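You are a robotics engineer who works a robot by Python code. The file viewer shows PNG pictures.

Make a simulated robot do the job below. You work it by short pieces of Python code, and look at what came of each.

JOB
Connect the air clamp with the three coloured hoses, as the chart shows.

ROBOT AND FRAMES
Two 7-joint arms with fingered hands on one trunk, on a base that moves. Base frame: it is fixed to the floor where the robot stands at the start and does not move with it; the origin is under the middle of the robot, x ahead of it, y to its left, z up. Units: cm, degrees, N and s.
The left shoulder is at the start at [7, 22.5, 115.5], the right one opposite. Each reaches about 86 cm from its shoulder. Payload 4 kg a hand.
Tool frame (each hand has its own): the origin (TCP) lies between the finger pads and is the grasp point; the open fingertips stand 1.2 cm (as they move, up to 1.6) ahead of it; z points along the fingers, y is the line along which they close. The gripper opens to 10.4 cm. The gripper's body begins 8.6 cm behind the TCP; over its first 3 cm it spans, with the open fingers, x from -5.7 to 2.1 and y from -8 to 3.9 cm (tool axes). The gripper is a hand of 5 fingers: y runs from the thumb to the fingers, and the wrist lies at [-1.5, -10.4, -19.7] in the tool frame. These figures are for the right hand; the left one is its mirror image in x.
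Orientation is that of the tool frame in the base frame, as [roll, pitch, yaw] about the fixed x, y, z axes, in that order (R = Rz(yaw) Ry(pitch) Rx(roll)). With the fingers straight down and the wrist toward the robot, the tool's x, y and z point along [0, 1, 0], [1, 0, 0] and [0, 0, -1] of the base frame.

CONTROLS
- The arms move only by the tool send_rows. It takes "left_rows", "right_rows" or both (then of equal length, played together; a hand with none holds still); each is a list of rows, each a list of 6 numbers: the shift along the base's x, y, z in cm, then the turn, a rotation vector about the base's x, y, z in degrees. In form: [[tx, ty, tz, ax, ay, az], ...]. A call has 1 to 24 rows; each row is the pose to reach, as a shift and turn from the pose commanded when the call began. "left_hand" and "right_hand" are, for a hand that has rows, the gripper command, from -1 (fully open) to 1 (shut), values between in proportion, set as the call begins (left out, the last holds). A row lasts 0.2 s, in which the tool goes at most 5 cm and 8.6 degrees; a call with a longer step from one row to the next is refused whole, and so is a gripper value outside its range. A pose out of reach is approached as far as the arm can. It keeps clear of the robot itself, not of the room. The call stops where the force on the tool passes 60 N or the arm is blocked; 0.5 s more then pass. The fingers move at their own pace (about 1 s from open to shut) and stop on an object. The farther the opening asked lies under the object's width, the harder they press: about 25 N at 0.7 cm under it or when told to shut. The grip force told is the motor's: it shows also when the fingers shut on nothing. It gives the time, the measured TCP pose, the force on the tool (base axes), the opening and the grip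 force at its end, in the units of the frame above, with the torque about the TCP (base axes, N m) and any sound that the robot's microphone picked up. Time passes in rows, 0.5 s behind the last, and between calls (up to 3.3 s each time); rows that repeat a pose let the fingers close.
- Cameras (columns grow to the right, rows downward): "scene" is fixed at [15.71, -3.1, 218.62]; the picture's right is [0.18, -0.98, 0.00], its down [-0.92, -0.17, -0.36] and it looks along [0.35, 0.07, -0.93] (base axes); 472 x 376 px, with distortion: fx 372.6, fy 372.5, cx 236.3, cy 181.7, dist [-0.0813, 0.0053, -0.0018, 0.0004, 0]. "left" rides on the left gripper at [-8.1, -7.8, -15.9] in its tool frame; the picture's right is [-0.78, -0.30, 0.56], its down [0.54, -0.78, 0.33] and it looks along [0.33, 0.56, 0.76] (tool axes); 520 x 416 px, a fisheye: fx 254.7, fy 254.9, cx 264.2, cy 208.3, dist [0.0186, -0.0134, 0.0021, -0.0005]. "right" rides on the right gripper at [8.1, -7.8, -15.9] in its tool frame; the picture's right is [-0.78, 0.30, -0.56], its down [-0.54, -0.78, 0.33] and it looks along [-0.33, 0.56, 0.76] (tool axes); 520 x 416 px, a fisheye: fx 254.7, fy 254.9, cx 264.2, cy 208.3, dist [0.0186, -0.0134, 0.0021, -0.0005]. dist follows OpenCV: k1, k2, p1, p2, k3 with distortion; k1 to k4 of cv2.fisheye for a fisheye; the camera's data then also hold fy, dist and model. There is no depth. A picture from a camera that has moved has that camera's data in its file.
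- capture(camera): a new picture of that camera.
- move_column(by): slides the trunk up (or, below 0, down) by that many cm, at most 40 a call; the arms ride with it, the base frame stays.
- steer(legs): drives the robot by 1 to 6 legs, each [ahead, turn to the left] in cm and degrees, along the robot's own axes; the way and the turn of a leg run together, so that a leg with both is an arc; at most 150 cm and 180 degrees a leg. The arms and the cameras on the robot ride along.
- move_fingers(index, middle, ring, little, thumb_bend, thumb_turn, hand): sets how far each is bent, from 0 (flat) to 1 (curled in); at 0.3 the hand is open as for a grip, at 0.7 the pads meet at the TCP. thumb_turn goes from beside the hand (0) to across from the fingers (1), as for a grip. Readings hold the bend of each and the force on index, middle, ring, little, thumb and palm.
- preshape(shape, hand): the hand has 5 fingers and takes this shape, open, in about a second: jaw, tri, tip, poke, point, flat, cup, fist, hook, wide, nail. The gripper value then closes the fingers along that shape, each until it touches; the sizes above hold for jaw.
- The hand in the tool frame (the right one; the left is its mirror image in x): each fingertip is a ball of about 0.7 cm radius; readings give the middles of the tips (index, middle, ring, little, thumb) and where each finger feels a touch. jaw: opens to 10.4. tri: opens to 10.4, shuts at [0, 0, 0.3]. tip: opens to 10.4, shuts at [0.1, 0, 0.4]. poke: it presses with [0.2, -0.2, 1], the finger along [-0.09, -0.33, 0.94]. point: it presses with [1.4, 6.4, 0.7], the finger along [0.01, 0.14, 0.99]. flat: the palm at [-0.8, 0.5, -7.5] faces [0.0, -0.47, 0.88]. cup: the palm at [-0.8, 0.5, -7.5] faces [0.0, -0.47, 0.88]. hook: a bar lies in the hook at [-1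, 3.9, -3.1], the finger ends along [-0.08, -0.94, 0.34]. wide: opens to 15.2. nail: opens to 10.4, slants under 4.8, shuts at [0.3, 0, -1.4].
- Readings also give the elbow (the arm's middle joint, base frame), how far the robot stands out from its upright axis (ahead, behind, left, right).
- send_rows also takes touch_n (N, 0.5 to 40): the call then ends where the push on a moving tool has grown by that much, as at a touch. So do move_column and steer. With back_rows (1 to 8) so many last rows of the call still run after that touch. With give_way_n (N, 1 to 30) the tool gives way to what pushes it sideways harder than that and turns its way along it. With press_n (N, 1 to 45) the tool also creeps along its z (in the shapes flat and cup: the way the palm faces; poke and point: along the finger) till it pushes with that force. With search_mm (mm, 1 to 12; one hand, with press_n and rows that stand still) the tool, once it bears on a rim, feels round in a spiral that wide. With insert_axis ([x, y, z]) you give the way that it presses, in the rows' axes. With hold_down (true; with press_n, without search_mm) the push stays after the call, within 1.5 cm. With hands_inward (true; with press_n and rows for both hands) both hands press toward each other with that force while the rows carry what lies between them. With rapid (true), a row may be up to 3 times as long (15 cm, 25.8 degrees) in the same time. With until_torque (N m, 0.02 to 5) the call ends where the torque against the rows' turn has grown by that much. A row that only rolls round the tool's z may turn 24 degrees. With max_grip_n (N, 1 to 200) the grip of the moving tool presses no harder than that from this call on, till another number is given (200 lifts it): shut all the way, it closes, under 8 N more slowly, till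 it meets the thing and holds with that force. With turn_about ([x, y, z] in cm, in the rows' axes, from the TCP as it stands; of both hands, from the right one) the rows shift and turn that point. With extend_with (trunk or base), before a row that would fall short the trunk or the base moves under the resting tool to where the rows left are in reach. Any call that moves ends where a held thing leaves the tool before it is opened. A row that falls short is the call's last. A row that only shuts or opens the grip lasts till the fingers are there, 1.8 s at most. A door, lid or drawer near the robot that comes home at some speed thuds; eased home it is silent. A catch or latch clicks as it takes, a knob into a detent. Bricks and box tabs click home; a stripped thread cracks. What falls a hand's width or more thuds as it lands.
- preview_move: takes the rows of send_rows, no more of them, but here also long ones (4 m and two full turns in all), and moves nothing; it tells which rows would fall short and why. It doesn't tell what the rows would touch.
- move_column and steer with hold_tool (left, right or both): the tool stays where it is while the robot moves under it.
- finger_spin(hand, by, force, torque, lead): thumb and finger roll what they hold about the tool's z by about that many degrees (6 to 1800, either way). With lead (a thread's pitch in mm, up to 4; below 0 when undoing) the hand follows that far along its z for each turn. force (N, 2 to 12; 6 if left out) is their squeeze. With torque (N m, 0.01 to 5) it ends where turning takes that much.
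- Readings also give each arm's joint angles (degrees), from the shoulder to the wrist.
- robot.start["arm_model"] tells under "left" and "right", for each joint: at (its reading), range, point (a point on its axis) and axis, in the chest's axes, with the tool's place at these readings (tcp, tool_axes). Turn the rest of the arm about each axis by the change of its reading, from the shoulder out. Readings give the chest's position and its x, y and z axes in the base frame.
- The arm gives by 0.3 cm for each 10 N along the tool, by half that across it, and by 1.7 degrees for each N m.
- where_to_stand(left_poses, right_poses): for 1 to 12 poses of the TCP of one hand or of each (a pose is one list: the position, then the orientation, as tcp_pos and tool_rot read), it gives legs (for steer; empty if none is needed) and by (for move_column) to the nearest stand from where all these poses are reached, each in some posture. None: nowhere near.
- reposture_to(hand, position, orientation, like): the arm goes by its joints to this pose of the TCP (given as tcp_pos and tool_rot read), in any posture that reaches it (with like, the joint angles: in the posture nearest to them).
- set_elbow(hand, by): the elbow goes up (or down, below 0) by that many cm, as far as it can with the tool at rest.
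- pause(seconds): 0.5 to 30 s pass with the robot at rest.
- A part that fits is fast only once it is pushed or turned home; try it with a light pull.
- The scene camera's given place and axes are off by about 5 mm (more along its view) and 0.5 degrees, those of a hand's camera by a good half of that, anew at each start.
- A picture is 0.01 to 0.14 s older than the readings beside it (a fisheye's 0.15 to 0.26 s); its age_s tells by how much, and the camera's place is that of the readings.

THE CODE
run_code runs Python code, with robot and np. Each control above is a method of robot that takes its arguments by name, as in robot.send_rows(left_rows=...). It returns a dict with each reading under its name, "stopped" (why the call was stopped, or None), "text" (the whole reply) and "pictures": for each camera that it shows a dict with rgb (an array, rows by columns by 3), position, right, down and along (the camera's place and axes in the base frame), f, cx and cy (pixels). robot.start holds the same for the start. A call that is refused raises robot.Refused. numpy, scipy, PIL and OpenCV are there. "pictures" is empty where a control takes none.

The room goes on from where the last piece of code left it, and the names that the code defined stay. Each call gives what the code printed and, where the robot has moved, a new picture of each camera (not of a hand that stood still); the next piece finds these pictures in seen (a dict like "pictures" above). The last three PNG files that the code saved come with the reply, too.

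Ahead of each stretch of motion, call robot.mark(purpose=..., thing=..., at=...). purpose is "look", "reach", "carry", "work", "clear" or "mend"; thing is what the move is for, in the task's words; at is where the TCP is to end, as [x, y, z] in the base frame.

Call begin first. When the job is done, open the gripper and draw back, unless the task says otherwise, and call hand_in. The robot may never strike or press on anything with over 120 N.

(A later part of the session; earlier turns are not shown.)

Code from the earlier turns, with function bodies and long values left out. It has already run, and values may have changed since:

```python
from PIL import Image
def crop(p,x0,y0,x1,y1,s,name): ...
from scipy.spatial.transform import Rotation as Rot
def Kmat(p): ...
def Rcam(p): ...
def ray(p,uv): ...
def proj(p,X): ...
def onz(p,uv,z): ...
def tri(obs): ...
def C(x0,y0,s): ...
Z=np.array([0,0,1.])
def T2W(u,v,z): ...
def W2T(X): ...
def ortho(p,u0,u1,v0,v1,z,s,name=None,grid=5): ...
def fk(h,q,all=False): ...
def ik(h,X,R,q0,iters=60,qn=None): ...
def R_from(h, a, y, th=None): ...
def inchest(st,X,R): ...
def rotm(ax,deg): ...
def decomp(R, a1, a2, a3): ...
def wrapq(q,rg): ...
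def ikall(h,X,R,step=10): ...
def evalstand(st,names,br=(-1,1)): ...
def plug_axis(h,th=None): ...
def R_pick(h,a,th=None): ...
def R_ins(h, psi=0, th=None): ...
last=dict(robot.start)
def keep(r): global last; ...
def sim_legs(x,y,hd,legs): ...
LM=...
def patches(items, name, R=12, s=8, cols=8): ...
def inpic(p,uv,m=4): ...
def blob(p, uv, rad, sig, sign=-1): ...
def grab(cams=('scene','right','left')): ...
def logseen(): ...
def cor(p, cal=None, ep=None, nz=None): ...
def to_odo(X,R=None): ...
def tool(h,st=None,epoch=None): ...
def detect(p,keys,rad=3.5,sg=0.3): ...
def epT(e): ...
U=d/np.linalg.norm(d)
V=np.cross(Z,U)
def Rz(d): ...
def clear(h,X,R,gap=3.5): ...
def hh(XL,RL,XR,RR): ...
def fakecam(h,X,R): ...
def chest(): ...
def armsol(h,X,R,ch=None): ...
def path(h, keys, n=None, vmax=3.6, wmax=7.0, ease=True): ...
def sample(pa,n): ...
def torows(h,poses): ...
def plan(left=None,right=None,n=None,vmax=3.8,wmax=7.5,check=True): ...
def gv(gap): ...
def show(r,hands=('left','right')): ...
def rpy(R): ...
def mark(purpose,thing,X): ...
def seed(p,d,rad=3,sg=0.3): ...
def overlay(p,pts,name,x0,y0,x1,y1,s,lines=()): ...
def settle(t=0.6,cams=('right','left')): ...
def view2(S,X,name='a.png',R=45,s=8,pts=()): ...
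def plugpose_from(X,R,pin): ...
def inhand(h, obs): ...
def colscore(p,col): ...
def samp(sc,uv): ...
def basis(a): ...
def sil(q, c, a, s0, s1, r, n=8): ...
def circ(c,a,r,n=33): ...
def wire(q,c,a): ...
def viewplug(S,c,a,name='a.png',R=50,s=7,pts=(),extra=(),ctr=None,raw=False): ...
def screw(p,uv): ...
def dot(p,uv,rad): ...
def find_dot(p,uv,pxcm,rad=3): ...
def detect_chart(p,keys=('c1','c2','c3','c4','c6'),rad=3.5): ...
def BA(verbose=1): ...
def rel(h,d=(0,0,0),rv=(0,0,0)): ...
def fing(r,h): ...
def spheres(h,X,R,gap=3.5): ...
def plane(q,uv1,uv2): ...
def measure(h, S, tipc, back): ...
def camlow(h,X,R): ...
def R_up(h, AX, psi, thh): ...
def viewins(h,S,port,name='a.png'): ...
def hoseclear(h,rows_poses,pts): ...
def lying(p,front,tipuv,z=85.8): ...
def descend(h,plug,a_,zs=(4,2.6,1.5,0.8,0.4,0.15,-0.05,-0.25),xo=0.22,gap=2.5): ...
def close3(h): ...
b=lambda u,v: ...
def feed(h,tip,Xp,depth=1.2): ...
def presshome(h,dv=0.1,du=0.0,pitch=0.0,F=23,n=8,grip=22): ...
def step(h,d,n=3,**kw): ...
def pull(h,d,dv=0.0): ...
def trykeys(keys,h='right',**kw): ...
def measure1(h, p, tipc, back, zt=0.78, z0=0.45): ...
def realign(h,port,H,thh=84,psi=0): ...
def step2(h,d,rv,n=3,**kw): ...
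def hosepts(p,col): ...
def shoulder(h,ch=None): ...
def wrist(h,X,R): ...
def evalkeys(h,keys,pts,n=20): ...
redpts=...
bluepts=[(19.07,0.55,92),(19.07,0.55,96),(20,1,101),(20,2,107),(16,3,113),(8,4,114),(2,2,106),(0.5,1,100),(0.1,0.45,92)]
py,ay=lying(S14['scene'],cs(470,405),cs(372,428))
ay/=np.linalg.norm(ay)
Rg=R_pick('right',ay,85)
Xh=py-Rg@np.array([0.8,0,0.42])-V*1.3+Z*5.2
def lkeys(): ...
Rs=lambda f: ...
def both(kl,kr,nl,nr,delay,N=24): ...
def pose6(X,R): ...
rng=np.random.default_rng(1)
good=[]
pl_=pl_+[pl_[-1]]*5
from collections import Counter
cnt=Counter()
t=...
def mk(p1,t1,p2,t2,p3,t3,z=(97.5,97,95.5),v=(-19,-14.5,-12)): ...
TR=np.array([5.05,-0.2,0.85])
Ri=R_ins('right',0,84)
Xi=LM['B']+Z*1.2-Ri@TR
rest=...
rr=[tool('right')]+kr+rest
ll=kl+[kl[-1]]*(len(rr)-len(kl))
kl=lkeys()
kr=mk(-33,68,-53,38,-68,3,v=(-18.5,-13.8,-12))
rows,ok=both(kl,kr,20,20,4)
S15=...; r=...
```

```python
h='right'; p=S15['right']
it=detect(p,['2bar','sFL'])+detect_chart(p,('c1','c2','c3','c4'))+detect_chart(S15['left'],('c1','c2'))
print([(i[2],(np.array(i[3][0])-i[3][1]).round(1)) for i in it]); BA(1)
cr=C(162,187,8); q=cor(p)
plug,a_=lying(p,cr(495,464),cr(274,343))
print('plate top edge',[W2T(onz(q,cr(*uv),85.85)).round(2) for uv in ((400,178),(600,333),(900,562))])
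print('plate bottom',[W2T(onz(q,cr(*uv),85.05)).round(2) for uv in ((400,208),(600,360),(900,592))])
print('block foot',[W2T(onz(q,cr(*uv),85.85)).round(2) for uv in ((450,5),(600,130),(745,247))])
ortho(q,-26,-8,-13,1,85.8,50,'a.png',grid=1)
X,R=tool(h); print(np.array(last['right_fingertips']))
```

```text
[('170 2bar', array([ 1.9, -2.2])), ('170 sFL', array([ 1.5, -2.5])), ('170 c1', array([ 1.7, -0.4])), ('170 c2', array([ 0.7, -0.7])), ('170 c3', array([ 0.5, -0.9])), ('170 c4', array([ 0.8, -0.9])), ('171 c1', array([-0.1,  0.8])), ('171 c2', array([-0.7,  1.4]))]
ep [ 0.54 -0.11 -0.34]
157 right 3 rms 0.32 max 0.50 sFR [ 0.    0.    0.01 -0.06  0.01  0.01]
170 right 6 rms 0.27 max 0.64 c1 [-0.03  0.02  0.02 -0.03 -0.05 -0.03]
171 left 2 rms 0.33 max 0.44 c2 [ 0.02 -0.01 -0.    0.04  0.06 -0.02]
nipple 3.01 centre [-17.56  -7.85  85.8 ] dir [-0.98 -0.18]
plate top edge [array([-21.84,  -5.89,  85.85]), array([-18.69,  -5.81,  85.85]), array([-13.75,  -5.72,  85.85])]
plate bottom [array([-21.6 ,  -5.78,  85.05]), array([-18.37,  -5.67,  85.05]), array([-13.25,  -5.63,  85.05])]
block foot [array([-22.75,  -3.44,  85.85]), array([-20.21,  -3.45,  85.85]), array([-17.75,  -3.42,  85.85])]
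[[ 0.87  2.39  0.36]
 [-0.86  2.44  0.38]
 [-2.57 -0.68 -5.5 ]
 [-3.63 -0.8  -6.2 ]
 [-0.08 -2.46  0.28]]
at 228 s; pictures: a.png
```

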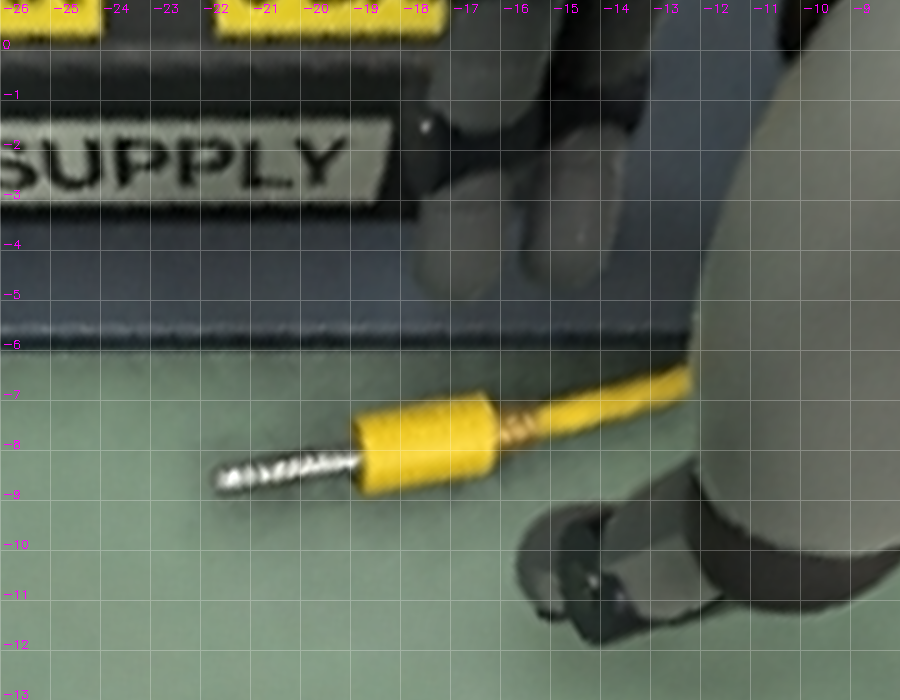

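```python
pL=S15['left']; qL=cor(pL)
c_,r_=spheres(h,X,R,3.45)
x0,y0=250,100
lines=[circ(c_[i],(qL['position']-c_[i])/np.linalg.norm(qL['position']-c_[i]),r_[i]) for i in (0,1,2,3,4,7,8)]
im=np.hstack([overlay(pL,(),None,x0,y0,x0+100,y0+100,7),overlay(pL,(),None,x0,y0,x0+100,y0+100,7,lines)]); Image.fromarray(im).save('a.png')
```

```text
at 228 s; pictures: a.png
```

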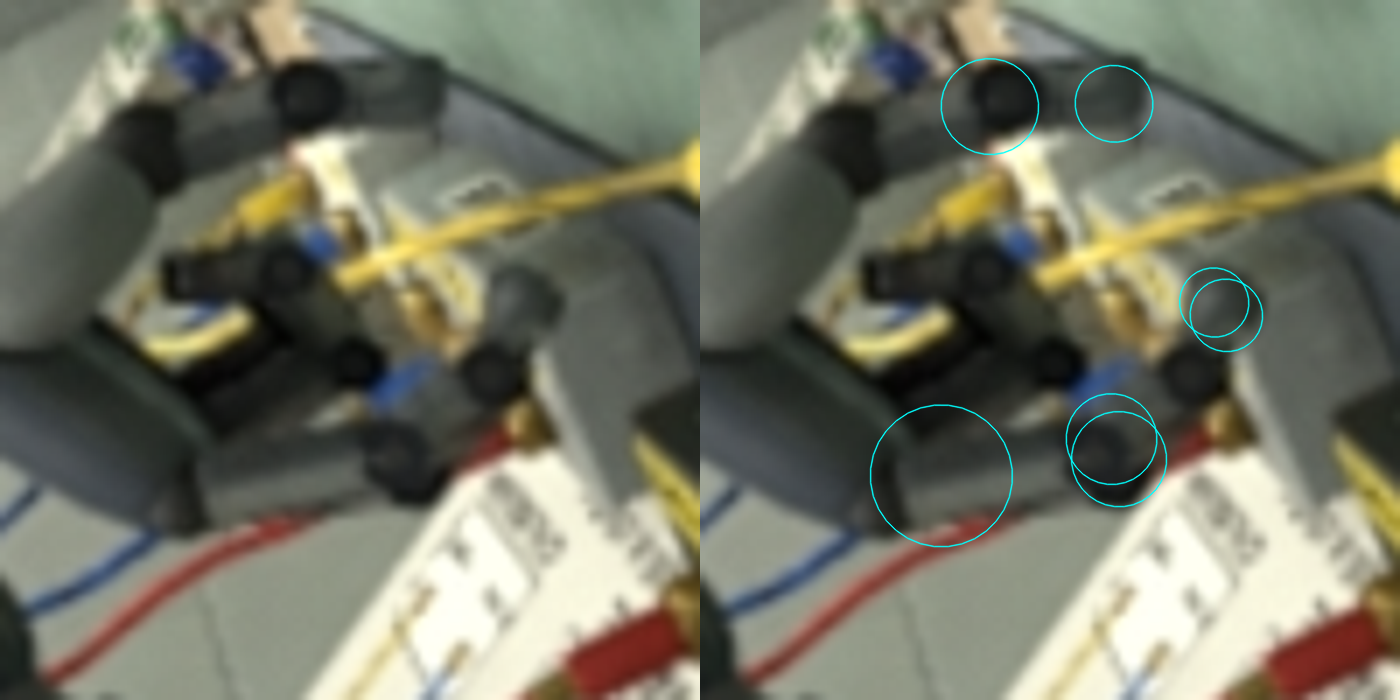

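```python
Rg=R_pick(h,a_,85); yh=Rg[:,1]
Xg=plug-Rg@np.array([0.8,-0.06,0.42])
idx=np.array([0.88,2.0,0.38])
def at(v,z):
    I=W2T(Xg+Rg@idx); return Xg+yh*(v-I[1])/(yh@V)+Z*(z-I[2])
way=[(-6.9,89.6),(-6.8,88.2),(-6.75,87.3),(-6.8,86.8),(-6.95,86.4),(-7.2,86.1),(-7.45,85.9),(-7.5,85.7),(-7.5,85.5)]
ps_=[(at(*w),Rg) for w in way]
print([W2T(p[0]).round(2).tolist() for p in ps_]); print([round(float(W2T(p[0]+p[1]@np.array([-0.86,2.0,0.38]))[1]),2) for p in ps_])
rows=torows(h,ps_); t=robot.preview_move(right_rows=rows)['text'].split('\n')[0]; print(t)
if 'fall short' not in t:
    r=keep(robot.send_rows(right_rows=rows,right_hand=gv(2.6),touch_n=2.5)); show(r,[h]); fing(r,h)
    S16=settle(0.5,('right','left')); X,R=tool(h); pe=X+R@np.array([0.8,0.5,0.55]); viewplug(S16,pe,a_,raw=True)
```

```text
[[-16.56, -8.7, 89.9], [-16.57, -8.6, 88.5], [-16.58, -8.55, 87.6], [-16.57, -8.6, 87.1], [-16.55, -8.75, 86.7], [-16.5, -9.0, 86.4], [-16.45, -9.25, 86.2], [-16.44, -9.3, 86.0], [-16.44, -9.3, 85.8]]
[-6.58, -6.48, -6.43, -6.48, -6.63, -6.88, -7.13, -7.18, -7.18]
every row is in reach
t 230.4 stopped: stopped in row 4 (right hand): the force on the tool changed by as much as was asked; the commanded pose now lies on the row's line, as far along as the tool got
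right T [-16.47  -8.59  87.91] F [-0.9, -1.2, 1.3] M [0.05, -0.1, -0.03] gap 2.43 grip 0.0 ff [0.1, 2.0, 0.1, 0.0, 0.0, 0.0] 
   tips [0.72, 1.99, 0.42] [-0.01, -2.11, 0.31] q [73.1, -6.4, -86.2, 85.4, 40.9, -74.1, 68.4] elbow [ 18. -29. 106.]
>> right joints allow a turn about the tool's z of: [40.0, -100.0]
>> stops so far: 1, the hardest at 65 N
>> stopped in row 4 (right hand): the force on the tool changed by as much as was asked; the commanded pose now lies on the row's line, as far along as the tool got
   tips [[0.72, 1.99, 0.42], [-0.95, 1.95, 0.32], [-0.01, -2.11, 0.31]] touch [[-0.83, 5.02, -2.15]] ff [0.1, 2.0, 0.1, 0.0, 0.0, 0.0] bend [0.6, 0.61, 0.95, 0.96, 0.6, 1.0]
right 173 origin 187 189 scale 7
left 174 origin 296 76 scale 7
at 231 s; pictures: scene, right, a.png
```

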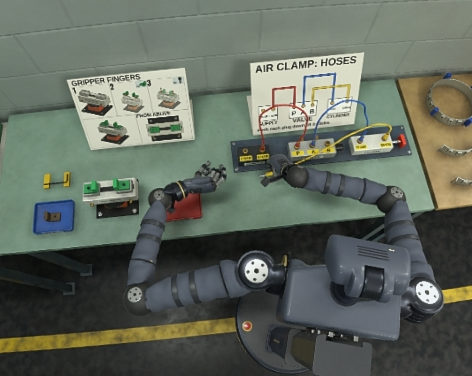

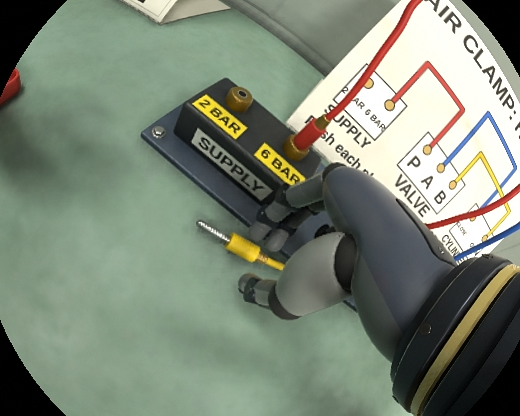

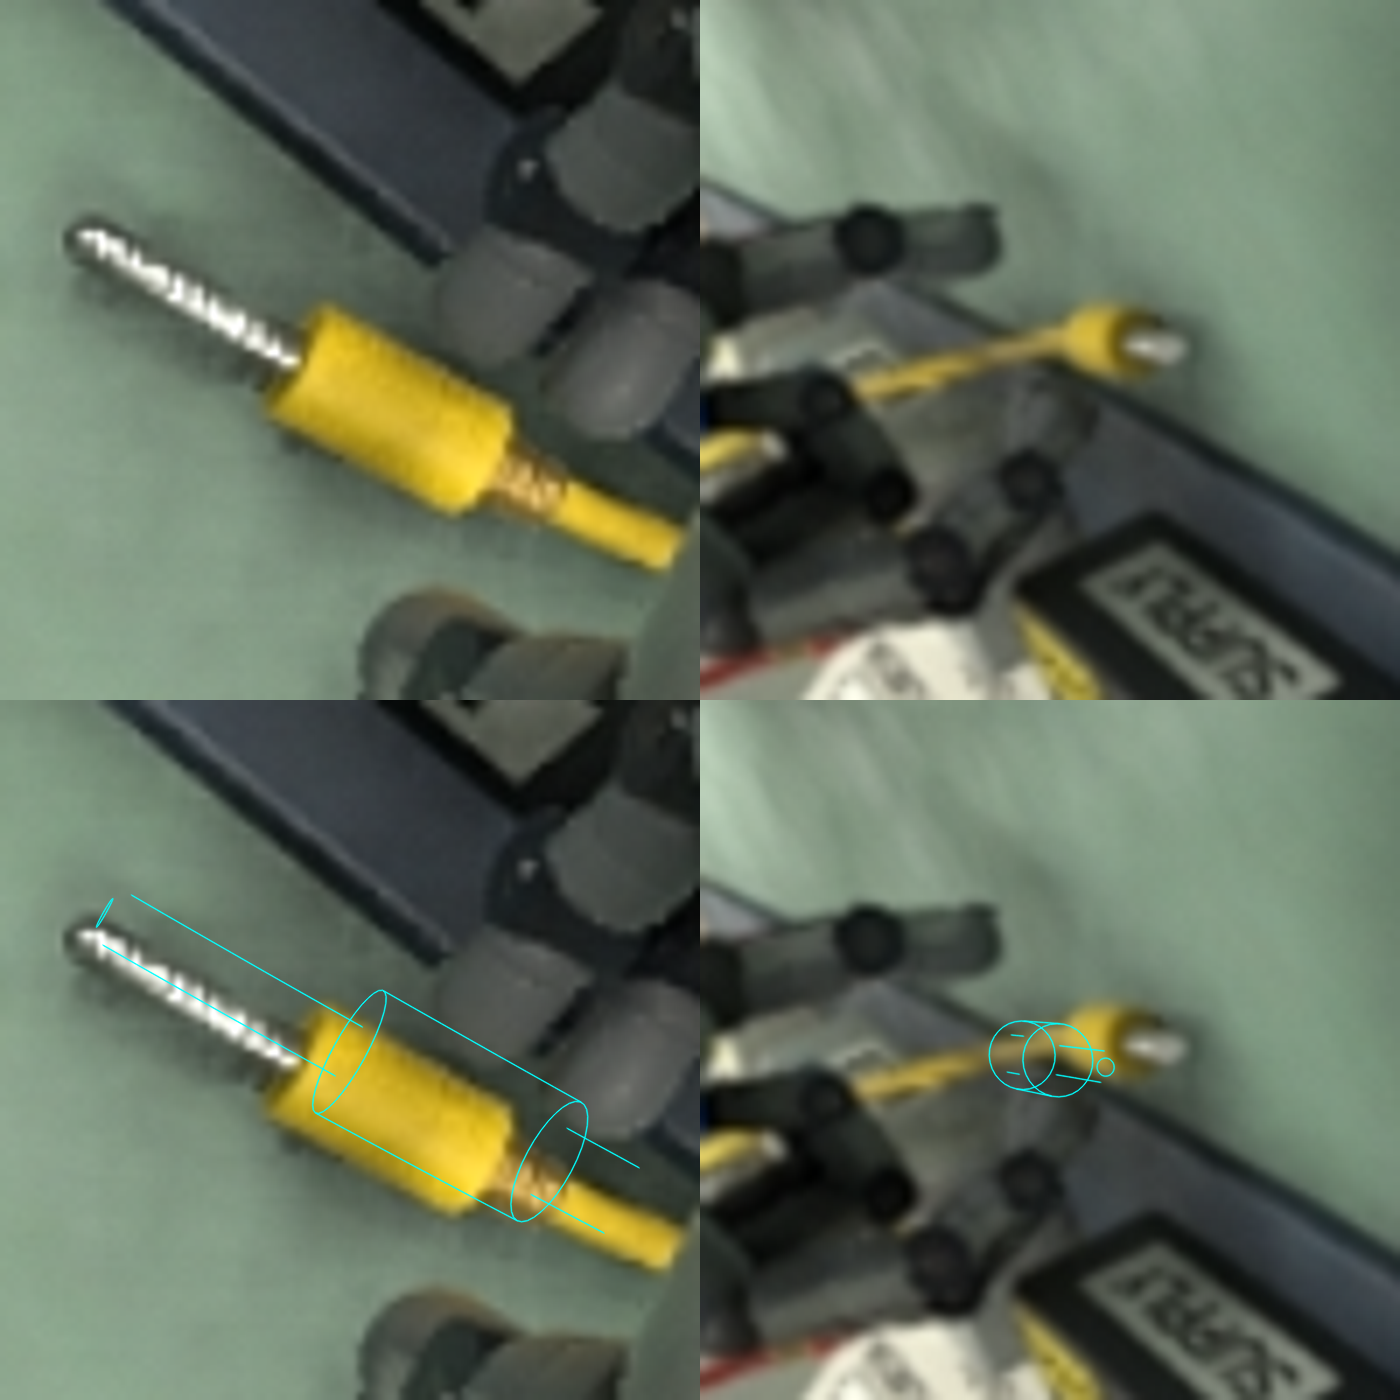

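```python
X,R=tool(h); print(W2T(X+R@np.array([-0.83,5.02,-2.15])),W2T(X+R@idx))
way=[(-7.05,87.55),(-7.12,87.1),(-7.35,86.75),(-7.6,86.35),(-7.7,86.0),(-7.7,85.75),(-7.7,85.55)]
rows=torows(h,[(at(*w),Rg) for w in way])
r=keep(robot.send_rows(right_rows=rows,touch_n=3)); show(r,[h]); fing(r,h)
S16=settle(0.5,('right','left')); X,R=tool(h); pe=X+R@np.array([0.8,0.5,0.55]); viewplug(S16,pe,a_,raw=True)
```

```text
[-16.41  -3.44  90.  ] [-17.75  -6.76  87.63]
t 232.0 stopped: stopped in row 3 (right hand): the force on the tool changed by as much as was asked; the commanded pose now lies on the row's line, as far along as the tool got
right T [-16.59  -8.74  87.78] F [-1.8, -0.2, 1.3] M [0.06, -0.11, -0.04] gap 2.48 grip 0.0 ff [0.0, 1.8, 0.0, 0.0, 0.0, 0.0] 
   tips [0.72, 1.99, 0.42] [-0.01, -2.11, 0.31] q [72.7, -6.4, -86.2, 85.8, 40.5, -74.3, 68.7] elbow [ 18. -29. 106.]
>> right joints allow a turn about the tool's z of: [40.0, -100.0]
>> stops so far: 1, the hardest at 65 N
>> stopped in row 3 (right hand): the force on the tool changed by as much as was asked; the commanded pose now lies on the row's line, as far along as the tool got
   tips [[0.72, 1.99, 0.42], [-0.81, 2.09, 0.41], [-0.01, -2.11, 0.31]] touch [[-0.8, 5.15, -2.4]] ff [0.0, 1.8, 0.0, 0.0, 0.0, 0.0] bend [0.6, 0.59, 0.95, 0.96, 0.6, 1.0]
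right 175 origin 187 190 scale 7
left 176 origin 297 75 scale 7
at 233 s; pictures: scene, a.png
```

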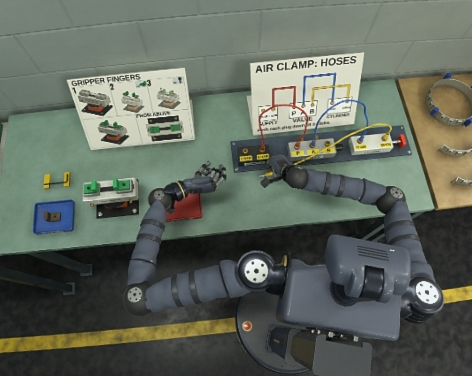

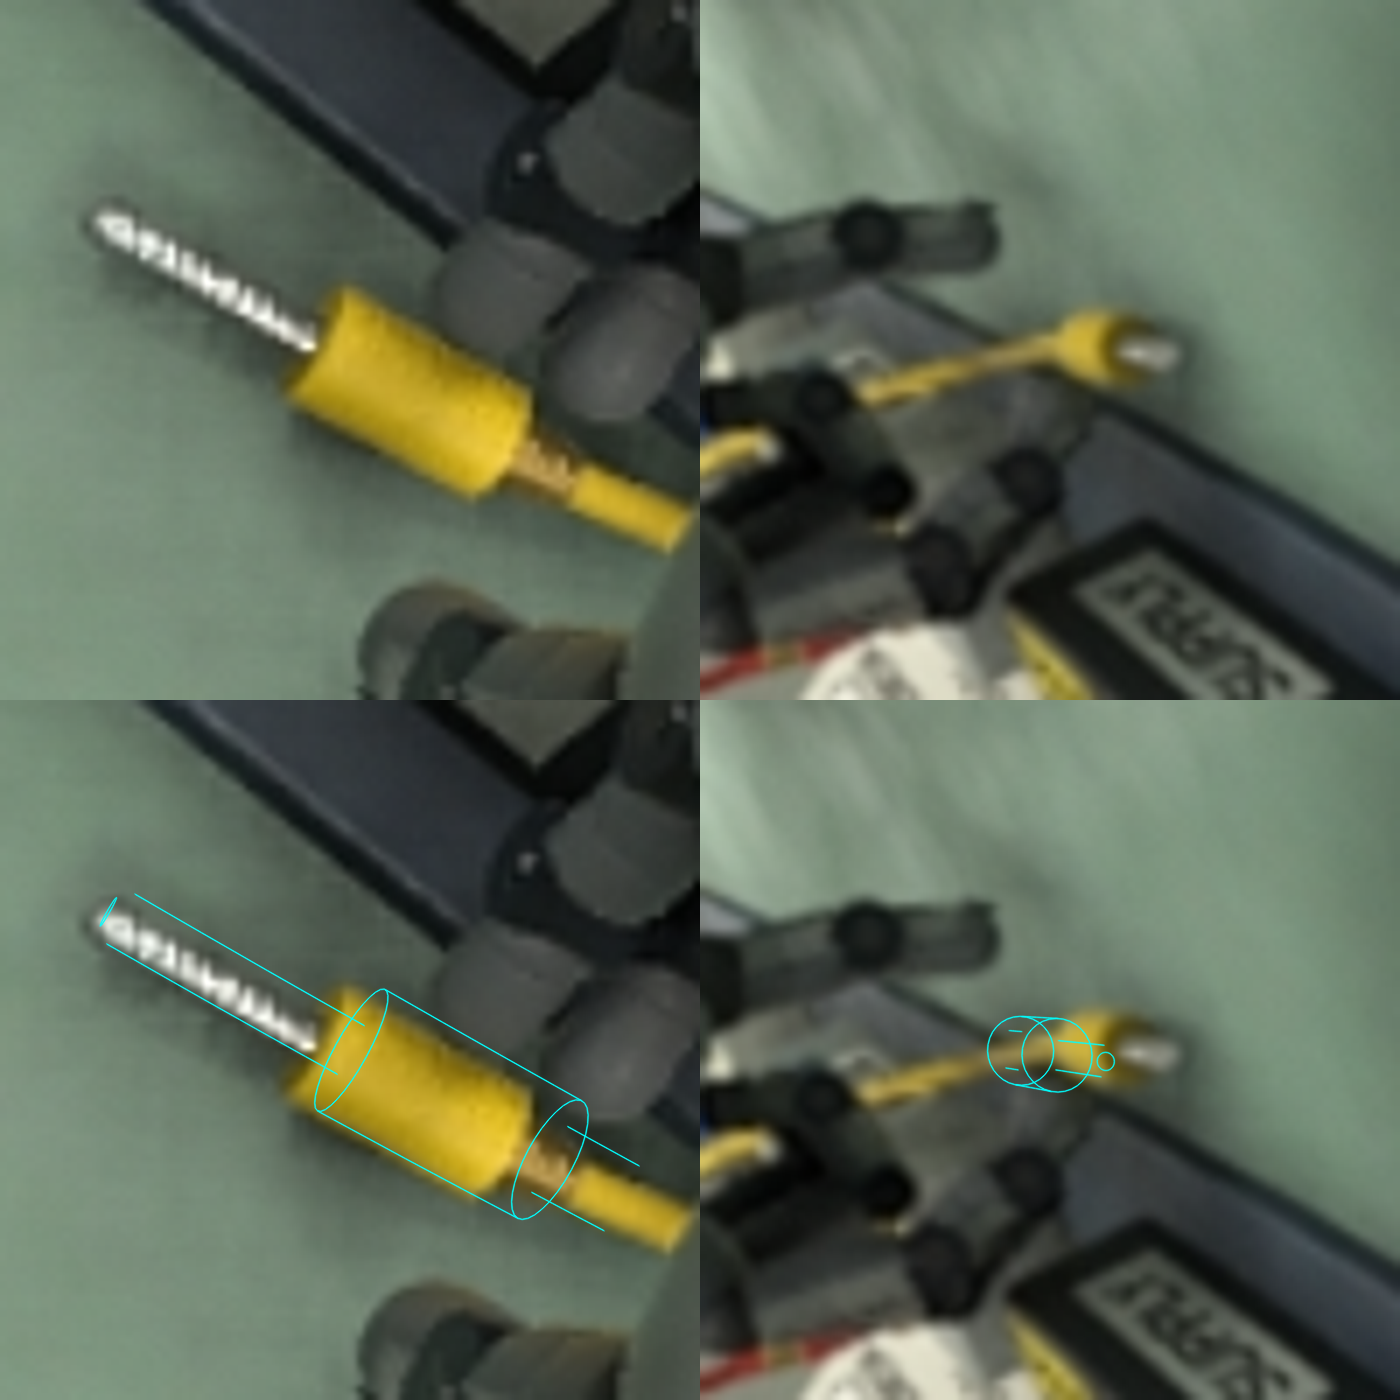

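```python
idx=np.array([0.78,2.0,0.40])
ax_t=np.cross(yh,Z); ax_t/=np.linalg.norm(ax_t)   # about this, + brings the wrist toward the robot
def att(v,z,t):
    Xa=at(v,z); I=Xa+Rg@idx; Q=rotm(ax_t,t); return I+Q@(Xa-I),Q@Rg
way=[(-6.9,87.6,5),(-6.75,87.3,10),(-6.72,86.85,11),(-6.95,86.65,10),(-7.25,86.45,7),(-7.5,86.15,3.5),(-7.62,85.9,0.5),(-7.62,85.7,0),(-7.62,85.5,0)]
ps_=[att(*w) for w in way]
for p in ps_:
    f=lambda t:W2T(p[0]+p[1]@np.array(t)).round(2)
    print('knuckle back v %.2f z %.2f'%(f([-0.85,4.3,-2.8])[1]+0.95,f([-0.85,4.3,-2.8])[2]),'thumb z',f([0,-2.11,0.31])[2],'mid',f([-0.85,2.05,0.4])[1:],'wrist',W2T(wrist(h,*p)).round(1))
rows=torows(h,ps_); t=robot.preview_move(right_rows=rows)['text'].split('\n')[0]; print(t)
if 'fall short' not in t and W2T(wrist(h,*ps_[2]))[1]<W2T(wrist(h,*ps_[-1]))[1]:
    r=keep(robot.send_rows(right_rows=rows,touch_n=3.5)); show(r,[h]); fing(r,h)
    S16=settle(0.5,('right','left')); X,R=tool(h); pe=X+R@np.array([0.8,0.5,0.55]); viewplug(S16,pe,a_,raw=True)
```

```text
knuckle back v -3.61 z 90.83 thumb z 87.26 mid [-6.54 87.46] wrist [-11.2 -20.  106.3]
knuckle back v -3.74 z 90.70 thumb z 86.61 mid [-6.38 87.17] wrist [-10.9 -21.4 104.7]
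knuckle back v -3.77 z 90.28 thumb z 86.09 mid [-6.35 86.72] wrist [-10.9 -21.7 103.9]
knuckle back v -3.94 z 90.05 thumb z 85.96 mid [-6.58 86.52] wrist [-10.9 -21.6 104. ]
knuckle back v -4.07 z 89.75 thumb z 85.97 mid [-6.89 86.32] wrist [-11.  -21.  104.6]
knuckle back v -4.13 z 89.33 thumb z 85.92 mid [-7.14 86.01] wrist [-11.1 -20.1 105.2]
knuckle back v -4.08 z 88.97 thumb z 85.89 mid [-7.27 85.76] wrist [-11.3 -19.2 105.6]
knuckle back v -4.06 z 88.75 thumb z 85.72 mid [-7.27 85.56] wrist [-11.3 -19.1 105.5]
knuckle back v -4.06 z 88.55 thumb z 85.52 mid [-7.27 85.36] wrist [-11.3 -19.1 105.3]
every row is in reach
t 234.9 stopped: stopped in row 9 (right hand): the force on the tool changed by as much as was asked; the commanded pose now lies on the row's line, as far along as the tool got
right T [-16.47  -9.2   86.26] F [0.3, 1.0, 1.1] M [0.01, -0.03, 0.06] gap 2.43 grip 0.1 ff [0.0, 1.9, 0.0, 0.0, 0.2, 0.1] 
   tips [0.72, 1.99, 0.42] [-0.01, -2.11, 0.31] q [70.8, -5.7, -87.1, 86.7, 37.9, -73.7, 69.4] elbow [ 18. -30. 104.]
>> right joints allow a turn about the tool's z of: [40.0, -110.0]
>> stops so far: 1, the hardest at 65 N
>> stopped in row 9 (right hand): the force on the tool changed by as much as was asked; the commanded pose now lies on the row's line, as far along as the tool got
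   tips [[0.72, 1.99, 0.42], [-0.89, 2.01, 0.4], [-0.01, -2.11, 0.31]] touch [[-1.32, 1.8, 1.22]] ff [0.0, 1.9, 0.0, 0.0, 0.2, 0.1] bend [0.6, 0.6, 0.95, 0.96, 0.6, 1.0]
right 177 origin 187 191 scale 7
left 178 origin 303 67 scale 7
at 235 s; pictures: scene, right, a.png
```

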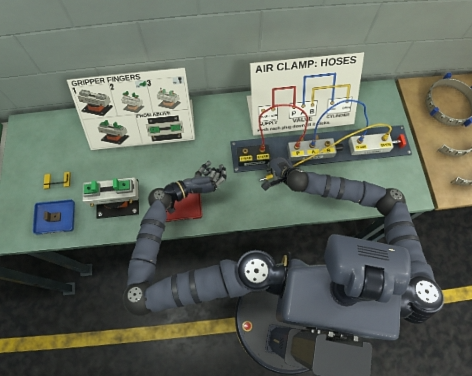

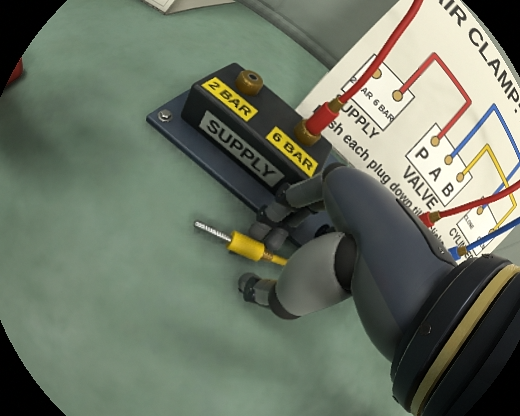

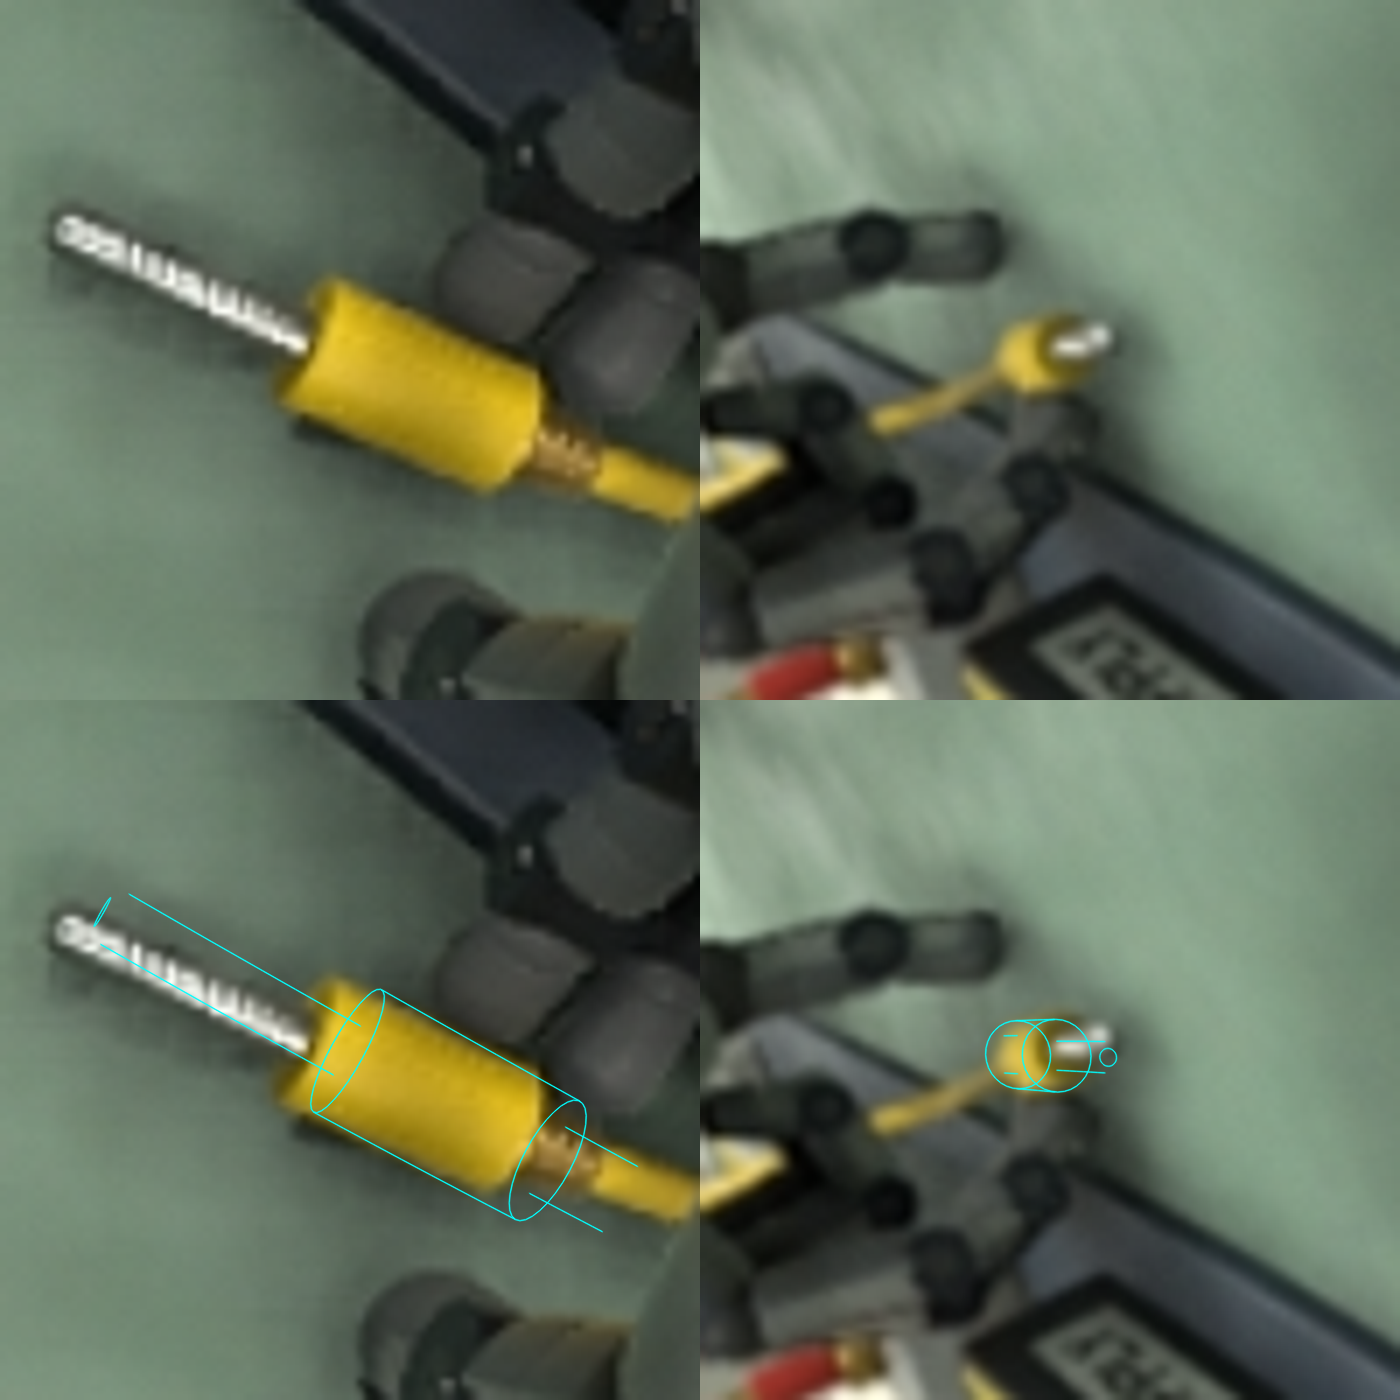

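```python
cr=C(187,191,7)
plug,a2=lying(S16['right'],cr(305,343),cr(49,221))
X,R=tool(h); print('plug in tool',R.T@(plug-X),R.T@a2)
a3=a2*0.5+a_*0.5; a3/=np.linalg.norm(a3)
Rg=R_pick(h,a3,85); Xg=plug-Rg@np.array([0.78,0.25,0.5]); Xg[2]=X[2]-0.03
print(W2T(Xg)-W2T(X),'knuckle',W2T(Xg+Rg@np.array([-0.85,4.3,-2.8]))[1]+0.95,W2T(Xg+Rg@np.array([0.85,4.3,-2.8]))[1]+0.95)
```

```text
nipple 3.00 centre [-17.54  -9.02  85.8 ] dir [-0.97 -0.26]
plug in tool [1.26 0.42 0.57] [ 0.99 -0.08  0.09]
[-0.5   0.12 -0.03] knuckle -3.6983781255771992 -4.074026487864159
at 235 s; pictures: none, as the robot has not moved
```

```python
r=keep(robot.send_rows(right_rows=torows(h,[((X+Xg)/2+Z*0.12,Rg),(Xg+Z*0.08,Rg),(Xg,Rg)]))); show(r,[h])
X,R=tool(h); pt=R.T@(plug-X); print('plug in tool',pt)
if 0.6<pt[0]<1.0:
    r=close3(h)
S17=grab(('right','left')); X,R=tool(h); viewplug(S17,X+R@np.array([0.8,-0.1,0.52]),R@plug_axis(h,85),raw=True)
```

```text
t 236.3 stopped: None
right T [-16.95  -9.15  86.21] F [-0.8, -0.7, 2.3] M [-0.05, -0.09, -0.07] gap 2.39 grip 0.1 ff [0.1, 3.1, 0.1, 0.0, 0.1, 0.0] 
   tips [0.72, 1.99, 0.42] [-0.01, -2.11, 0.31] q [70.9, -6.2, -86.8, 85.4, 39.6, -72.1, 66.2] elbow [ 18. -29. 105.]
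>> right joints allow a turn about the tool's z of: [40.0, -100.0]
>> stops so far: 1, the hardest at 65 N
plug in tool [0.51 0.25 0.46]
right 179 origin 182 197 scale 7
left 180 origin 303 64 scale 7
at 237 s; pictures: scene, right, a.png
```

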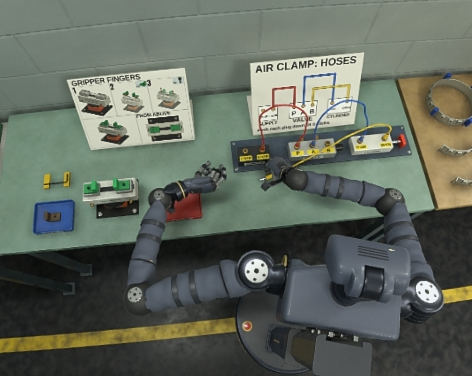

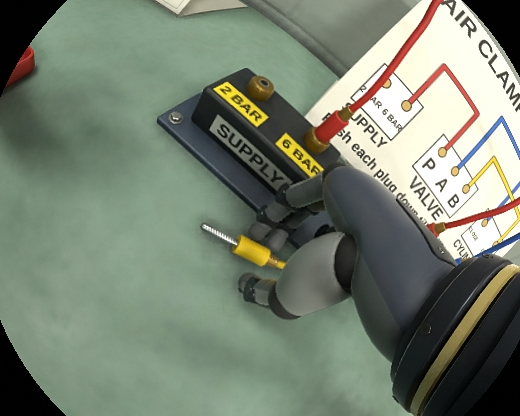

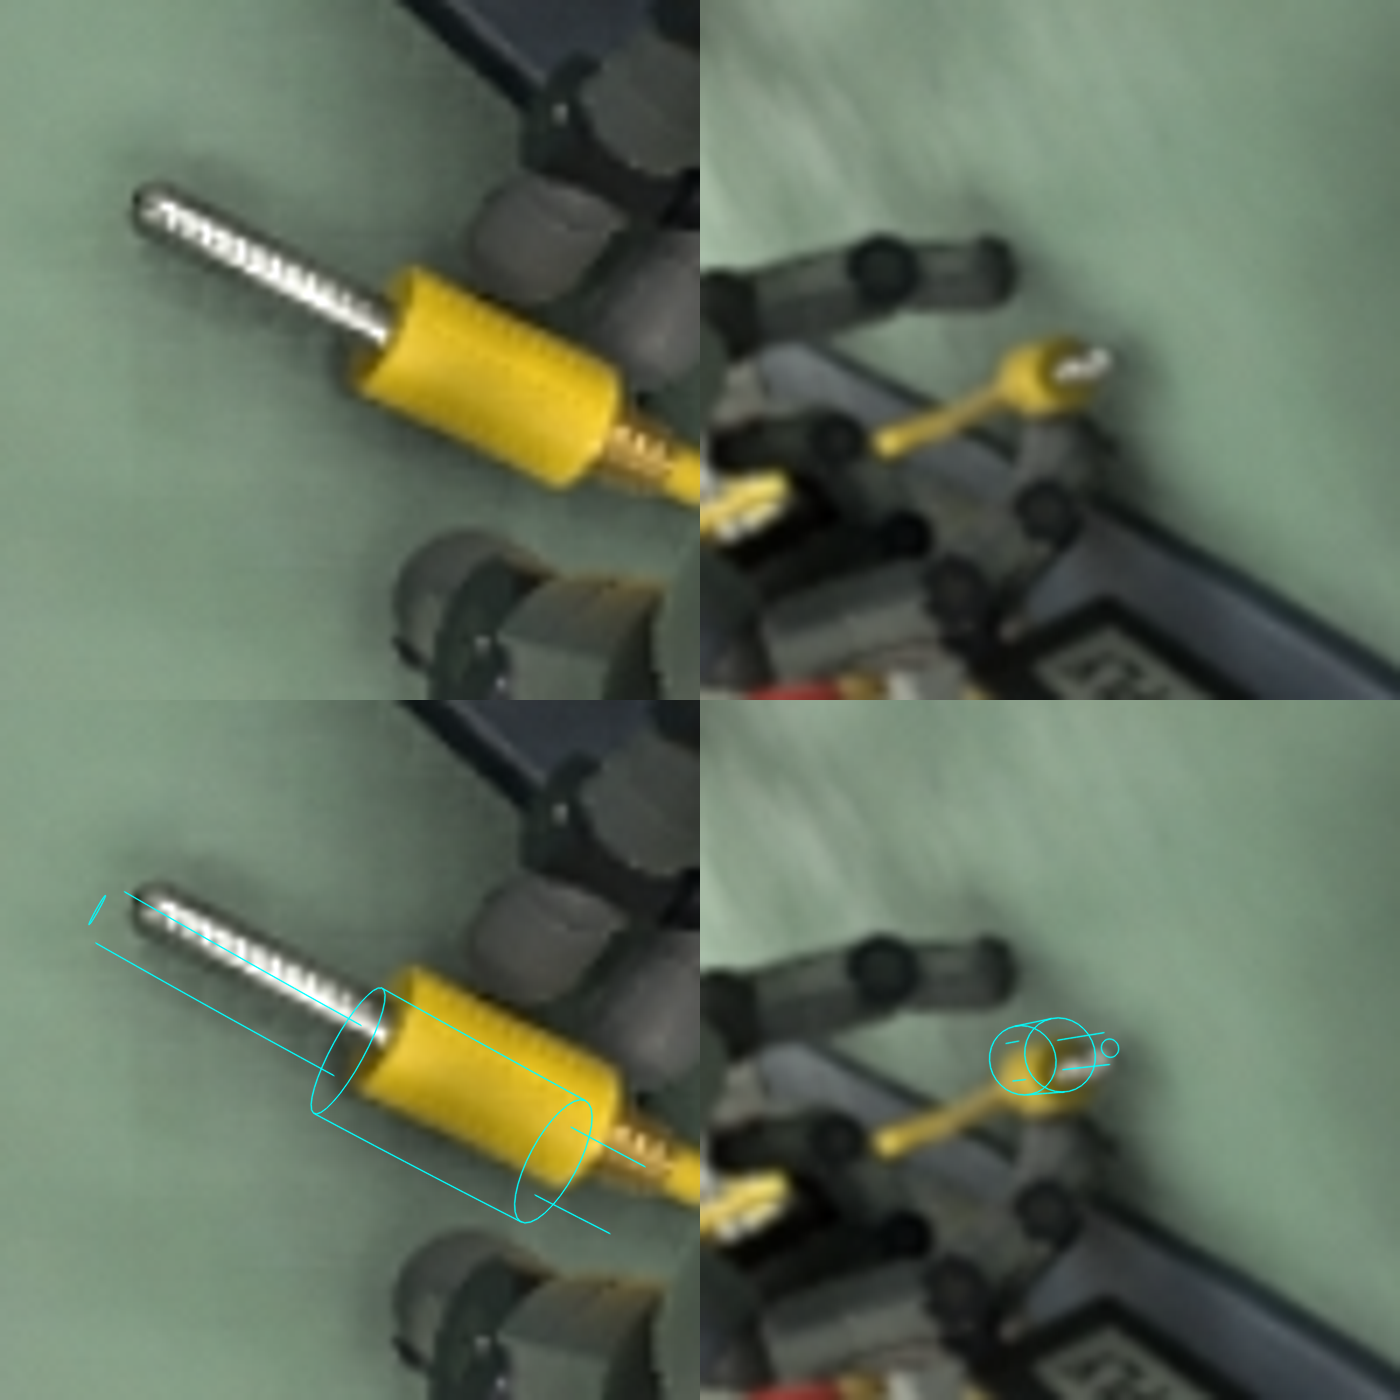

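```python
xh=R[:,0]*[1,1,0]; xh/=np.linalg.norm(xh)
r=keep(robot.send_rows(right_rows=[rel(h,-xh*0.2+Z*0.1),rel(h,-xh*0.24+Z*0.04)]))
X,R=tool(h); pt=R.T@(plug-X); print('plug in tool',pt)
if 0.55<pt[0]<1.0:
    r=close3(h)
S17=grab(('right','left')); X,R=tool(h); viewplug(S17,X+R@np.array([0.8,-0.1,0.52]),R@plug_axis(h,85),raw=True)
```

```text
plug in tool [0.81 0.28 0.67]
t 240.0 stopped: None
right T [-16.63  -8.98  86.31] F [0.3, -0.7, 3.1] M [-0.01, 0.04, 0.03] gap 0.64 grip 14.1 ff [8.2, 5.0, 0.1, 0.1, 14.4, 0.0] 
   tips [0.91, 1.0, 0.52] [-0.03, -1.24, 0.32] q [70.9, -5.7, -86.6, 85.6, 39.9, -71.9, 65.9] elbow [ 18. -29. 105.]
>> right joints allow a turn about the tool's z of: [40.0, -100.0]
>> stops so far: 1, the hardest at 65 N
   tips [[0.91, 1.0, 0.52], [-0.87, 0.91, 0.34], [-0.03, -1.24, 0.32]] touch [[0.78, 0.47, 0.49], [-0.93, 0.48, 0.34], [0.03, -0.87, 0.39]] ff [8.2, 5.0, 0.1, 0.1, 14.4, 0.0] bend [0.67, 0.69, 1.0, 1.0, 0.66, 1.0]
right 181 origin 185 194 scale 7
left 182 origin 302 65 scale 7
at 240 s; pictures: scene, right, a.png
```

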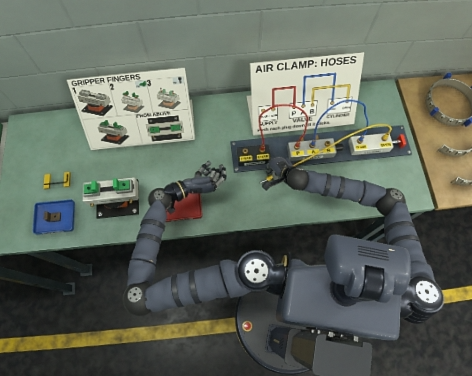

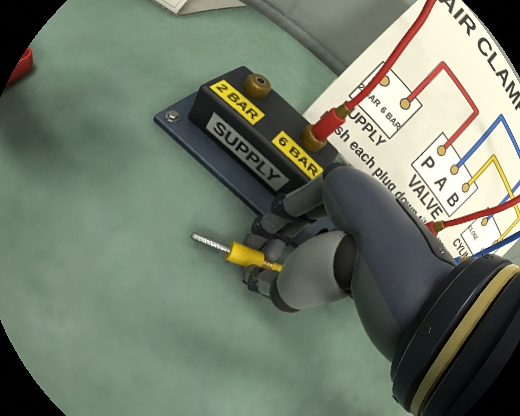

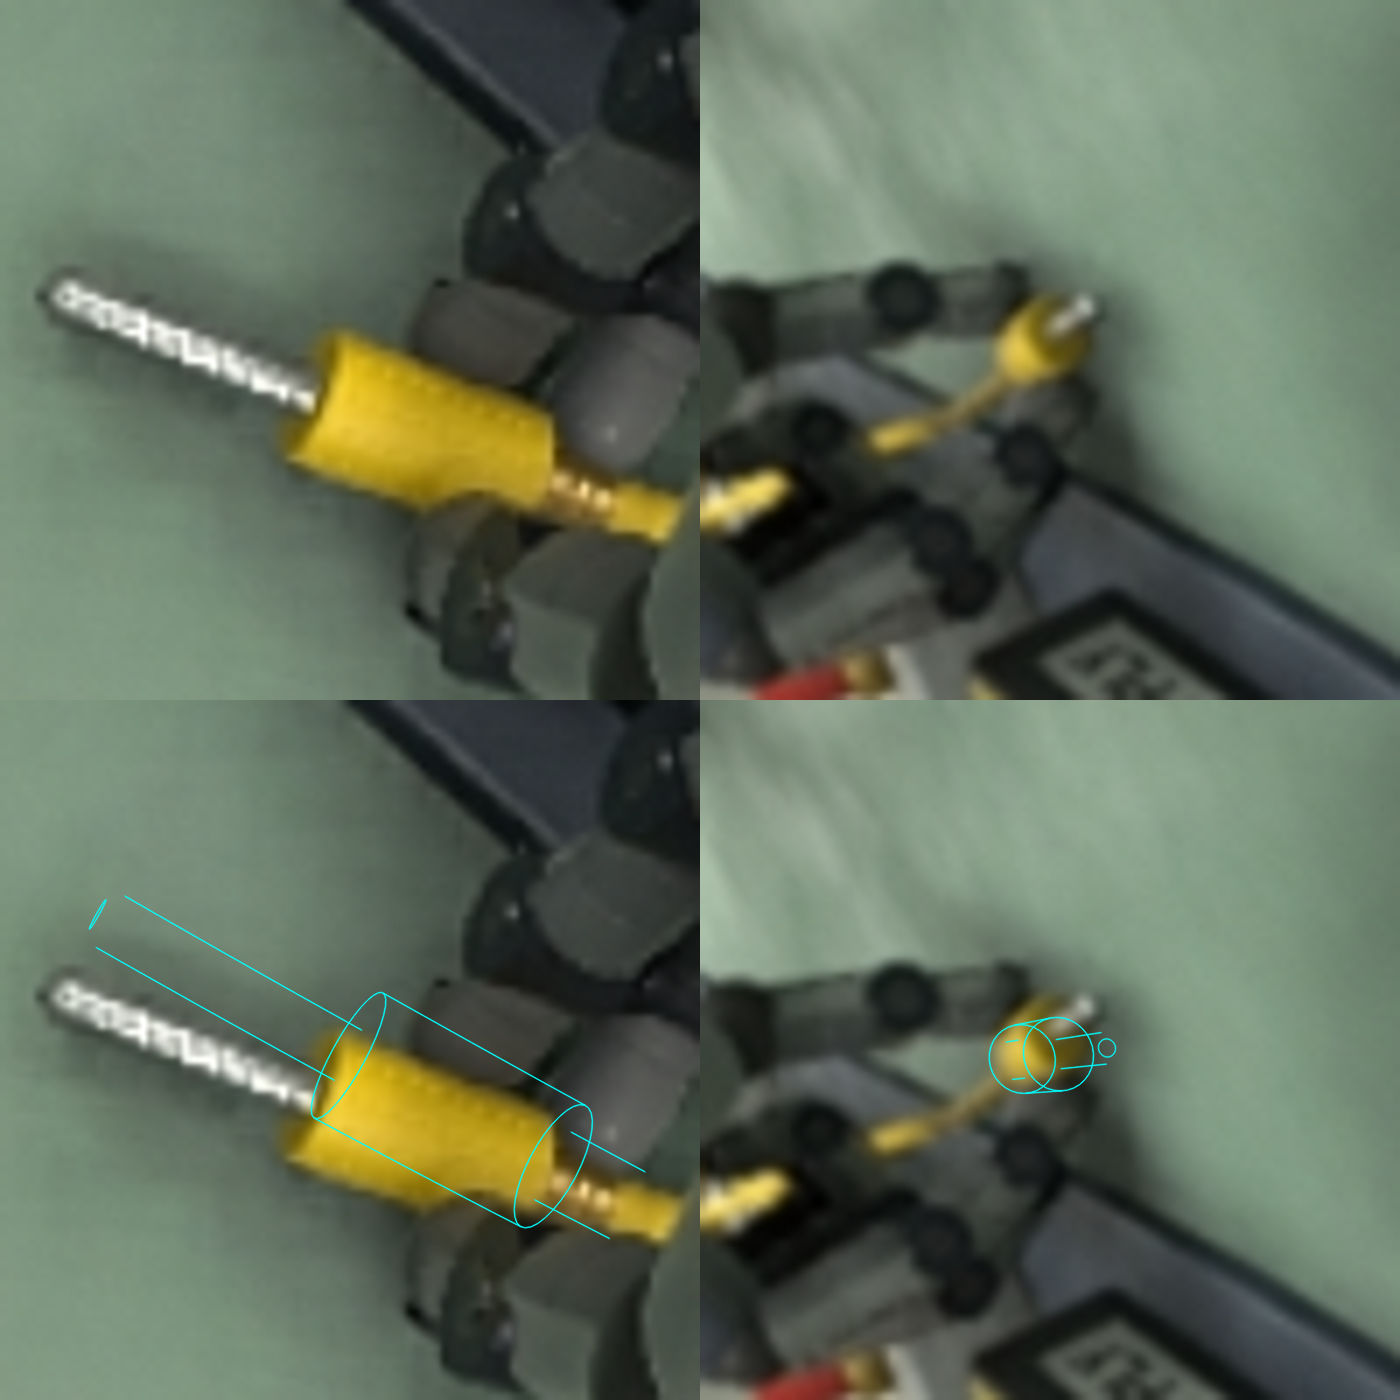

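```python
cr=C(185,194,7)
c_,aa=lying(S17['right'],cr(309,398),cr(40,288))
X,R=tool(h); TIP=R.T@(c_+aa*4.3-X); AX=R.T@aa; print(TIP,AX)
port=LM['B']; Ri=R_up(h,AX,0,83); Xi=port+Z*1.4-Ri@TIP
keys=[(X+Z*3-V*0.9+U*0.5,R),(T2W(-11,-11.5,93.5),R_ins(h,-64,18)),(T2W(-2,-10.5,97.8),R_ins(h,-42,42)),(T2W(4,-6.5,99.8),R_ins(h,-18,62)),(T2W(5.8,-2,99.8),R_up(h,AX*[1,0.6,1],-3,77)),(Xi,Ri)]
rows,ok=trykeys(keys,vmax=3.0,wmax=7.0)
ps_=sample(path(h,keys,vmax=3.0,wmax=7.0),len(rows['right_rows']))
print(ok,hoseclear(h,ps_,redpts),hoseclear(h,ps_,bluepts)); print([round(float(camlow(h,*p)),1) for p in ps_]); print([W2T(p[0]+p[1]@TIP).round(1).tolist() for p in ps_])
print(armsol(h,Xi,Ri))
```

```text
nipple 3.00 centre [-17.51  -9.76  85.8 ] dir [-0.94 -0.35]
[ 5.24 -1.08  0.98] [ 0.99 -0.12  0.09]
right clear {'table': (1.3, 1), 'plate': (0.4, 1), 'supply': (0.4, 4), 'valve': (3.0, 6)}
n 20 hand-hand 12.1
every row is in reach
True [4.8 5.4 6.2 7.2 8.1 8.5 8.7 8.6 8.3 8.1 7.9 7.9 7.8 7.7 7.4 7.  6.7 6.4 5.8 5.6] [12.6 12.5 12.3 12.1 11.8 11.7 11.2 10.5 10.   9.   8.2  7.4  6.7  5.9  5.1  4.2  3.4  2.7  2.   1.7]
[103.5, 105.5, 105.9, 105.8, 105.6, 105.3, 105.0, 104.7, 104.2, 103.5, 102.7, 101.8, 100.9, 99.9, 98.7, 96.9, 95.0, 93.2, 90.4, 89.0]
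[[-21.4, -11.6, 87.1], [-20.8, -12.3, 89.0], [-19.5, -12.9, 89.8], [-17.8, -13.5, 90.3], [-15.9, -14.1, 90.7], [-14.0, -14.7, 91.2], [-11.7, -15.0, 91.8], [-9.1, -14.8, 92.4], [-6.5, -14.4, 93.0], [-4.2, -13.9, 93.4], [-2.1, -13.2, 93.8], [-0.1, -12.2, 94.2], [1.8, -11.1, 94.5], [3.4, -9.8, 94.7], [4.6, -8.2, 94.7], [5.3, -6.4, 94.6], [5.9, -4.4, 94.5], [6.5, -2.3, 94.4], [6.3, -0.4, 93.3], [6.1, 0.5, 92.6]]
(42, array([ 72.,  36., -93., 101., -50., -16.,  44.]), array([ 40., -40., 106.]), array([ 17., -19., 101.]))
at 240 s; pictures: scene
```

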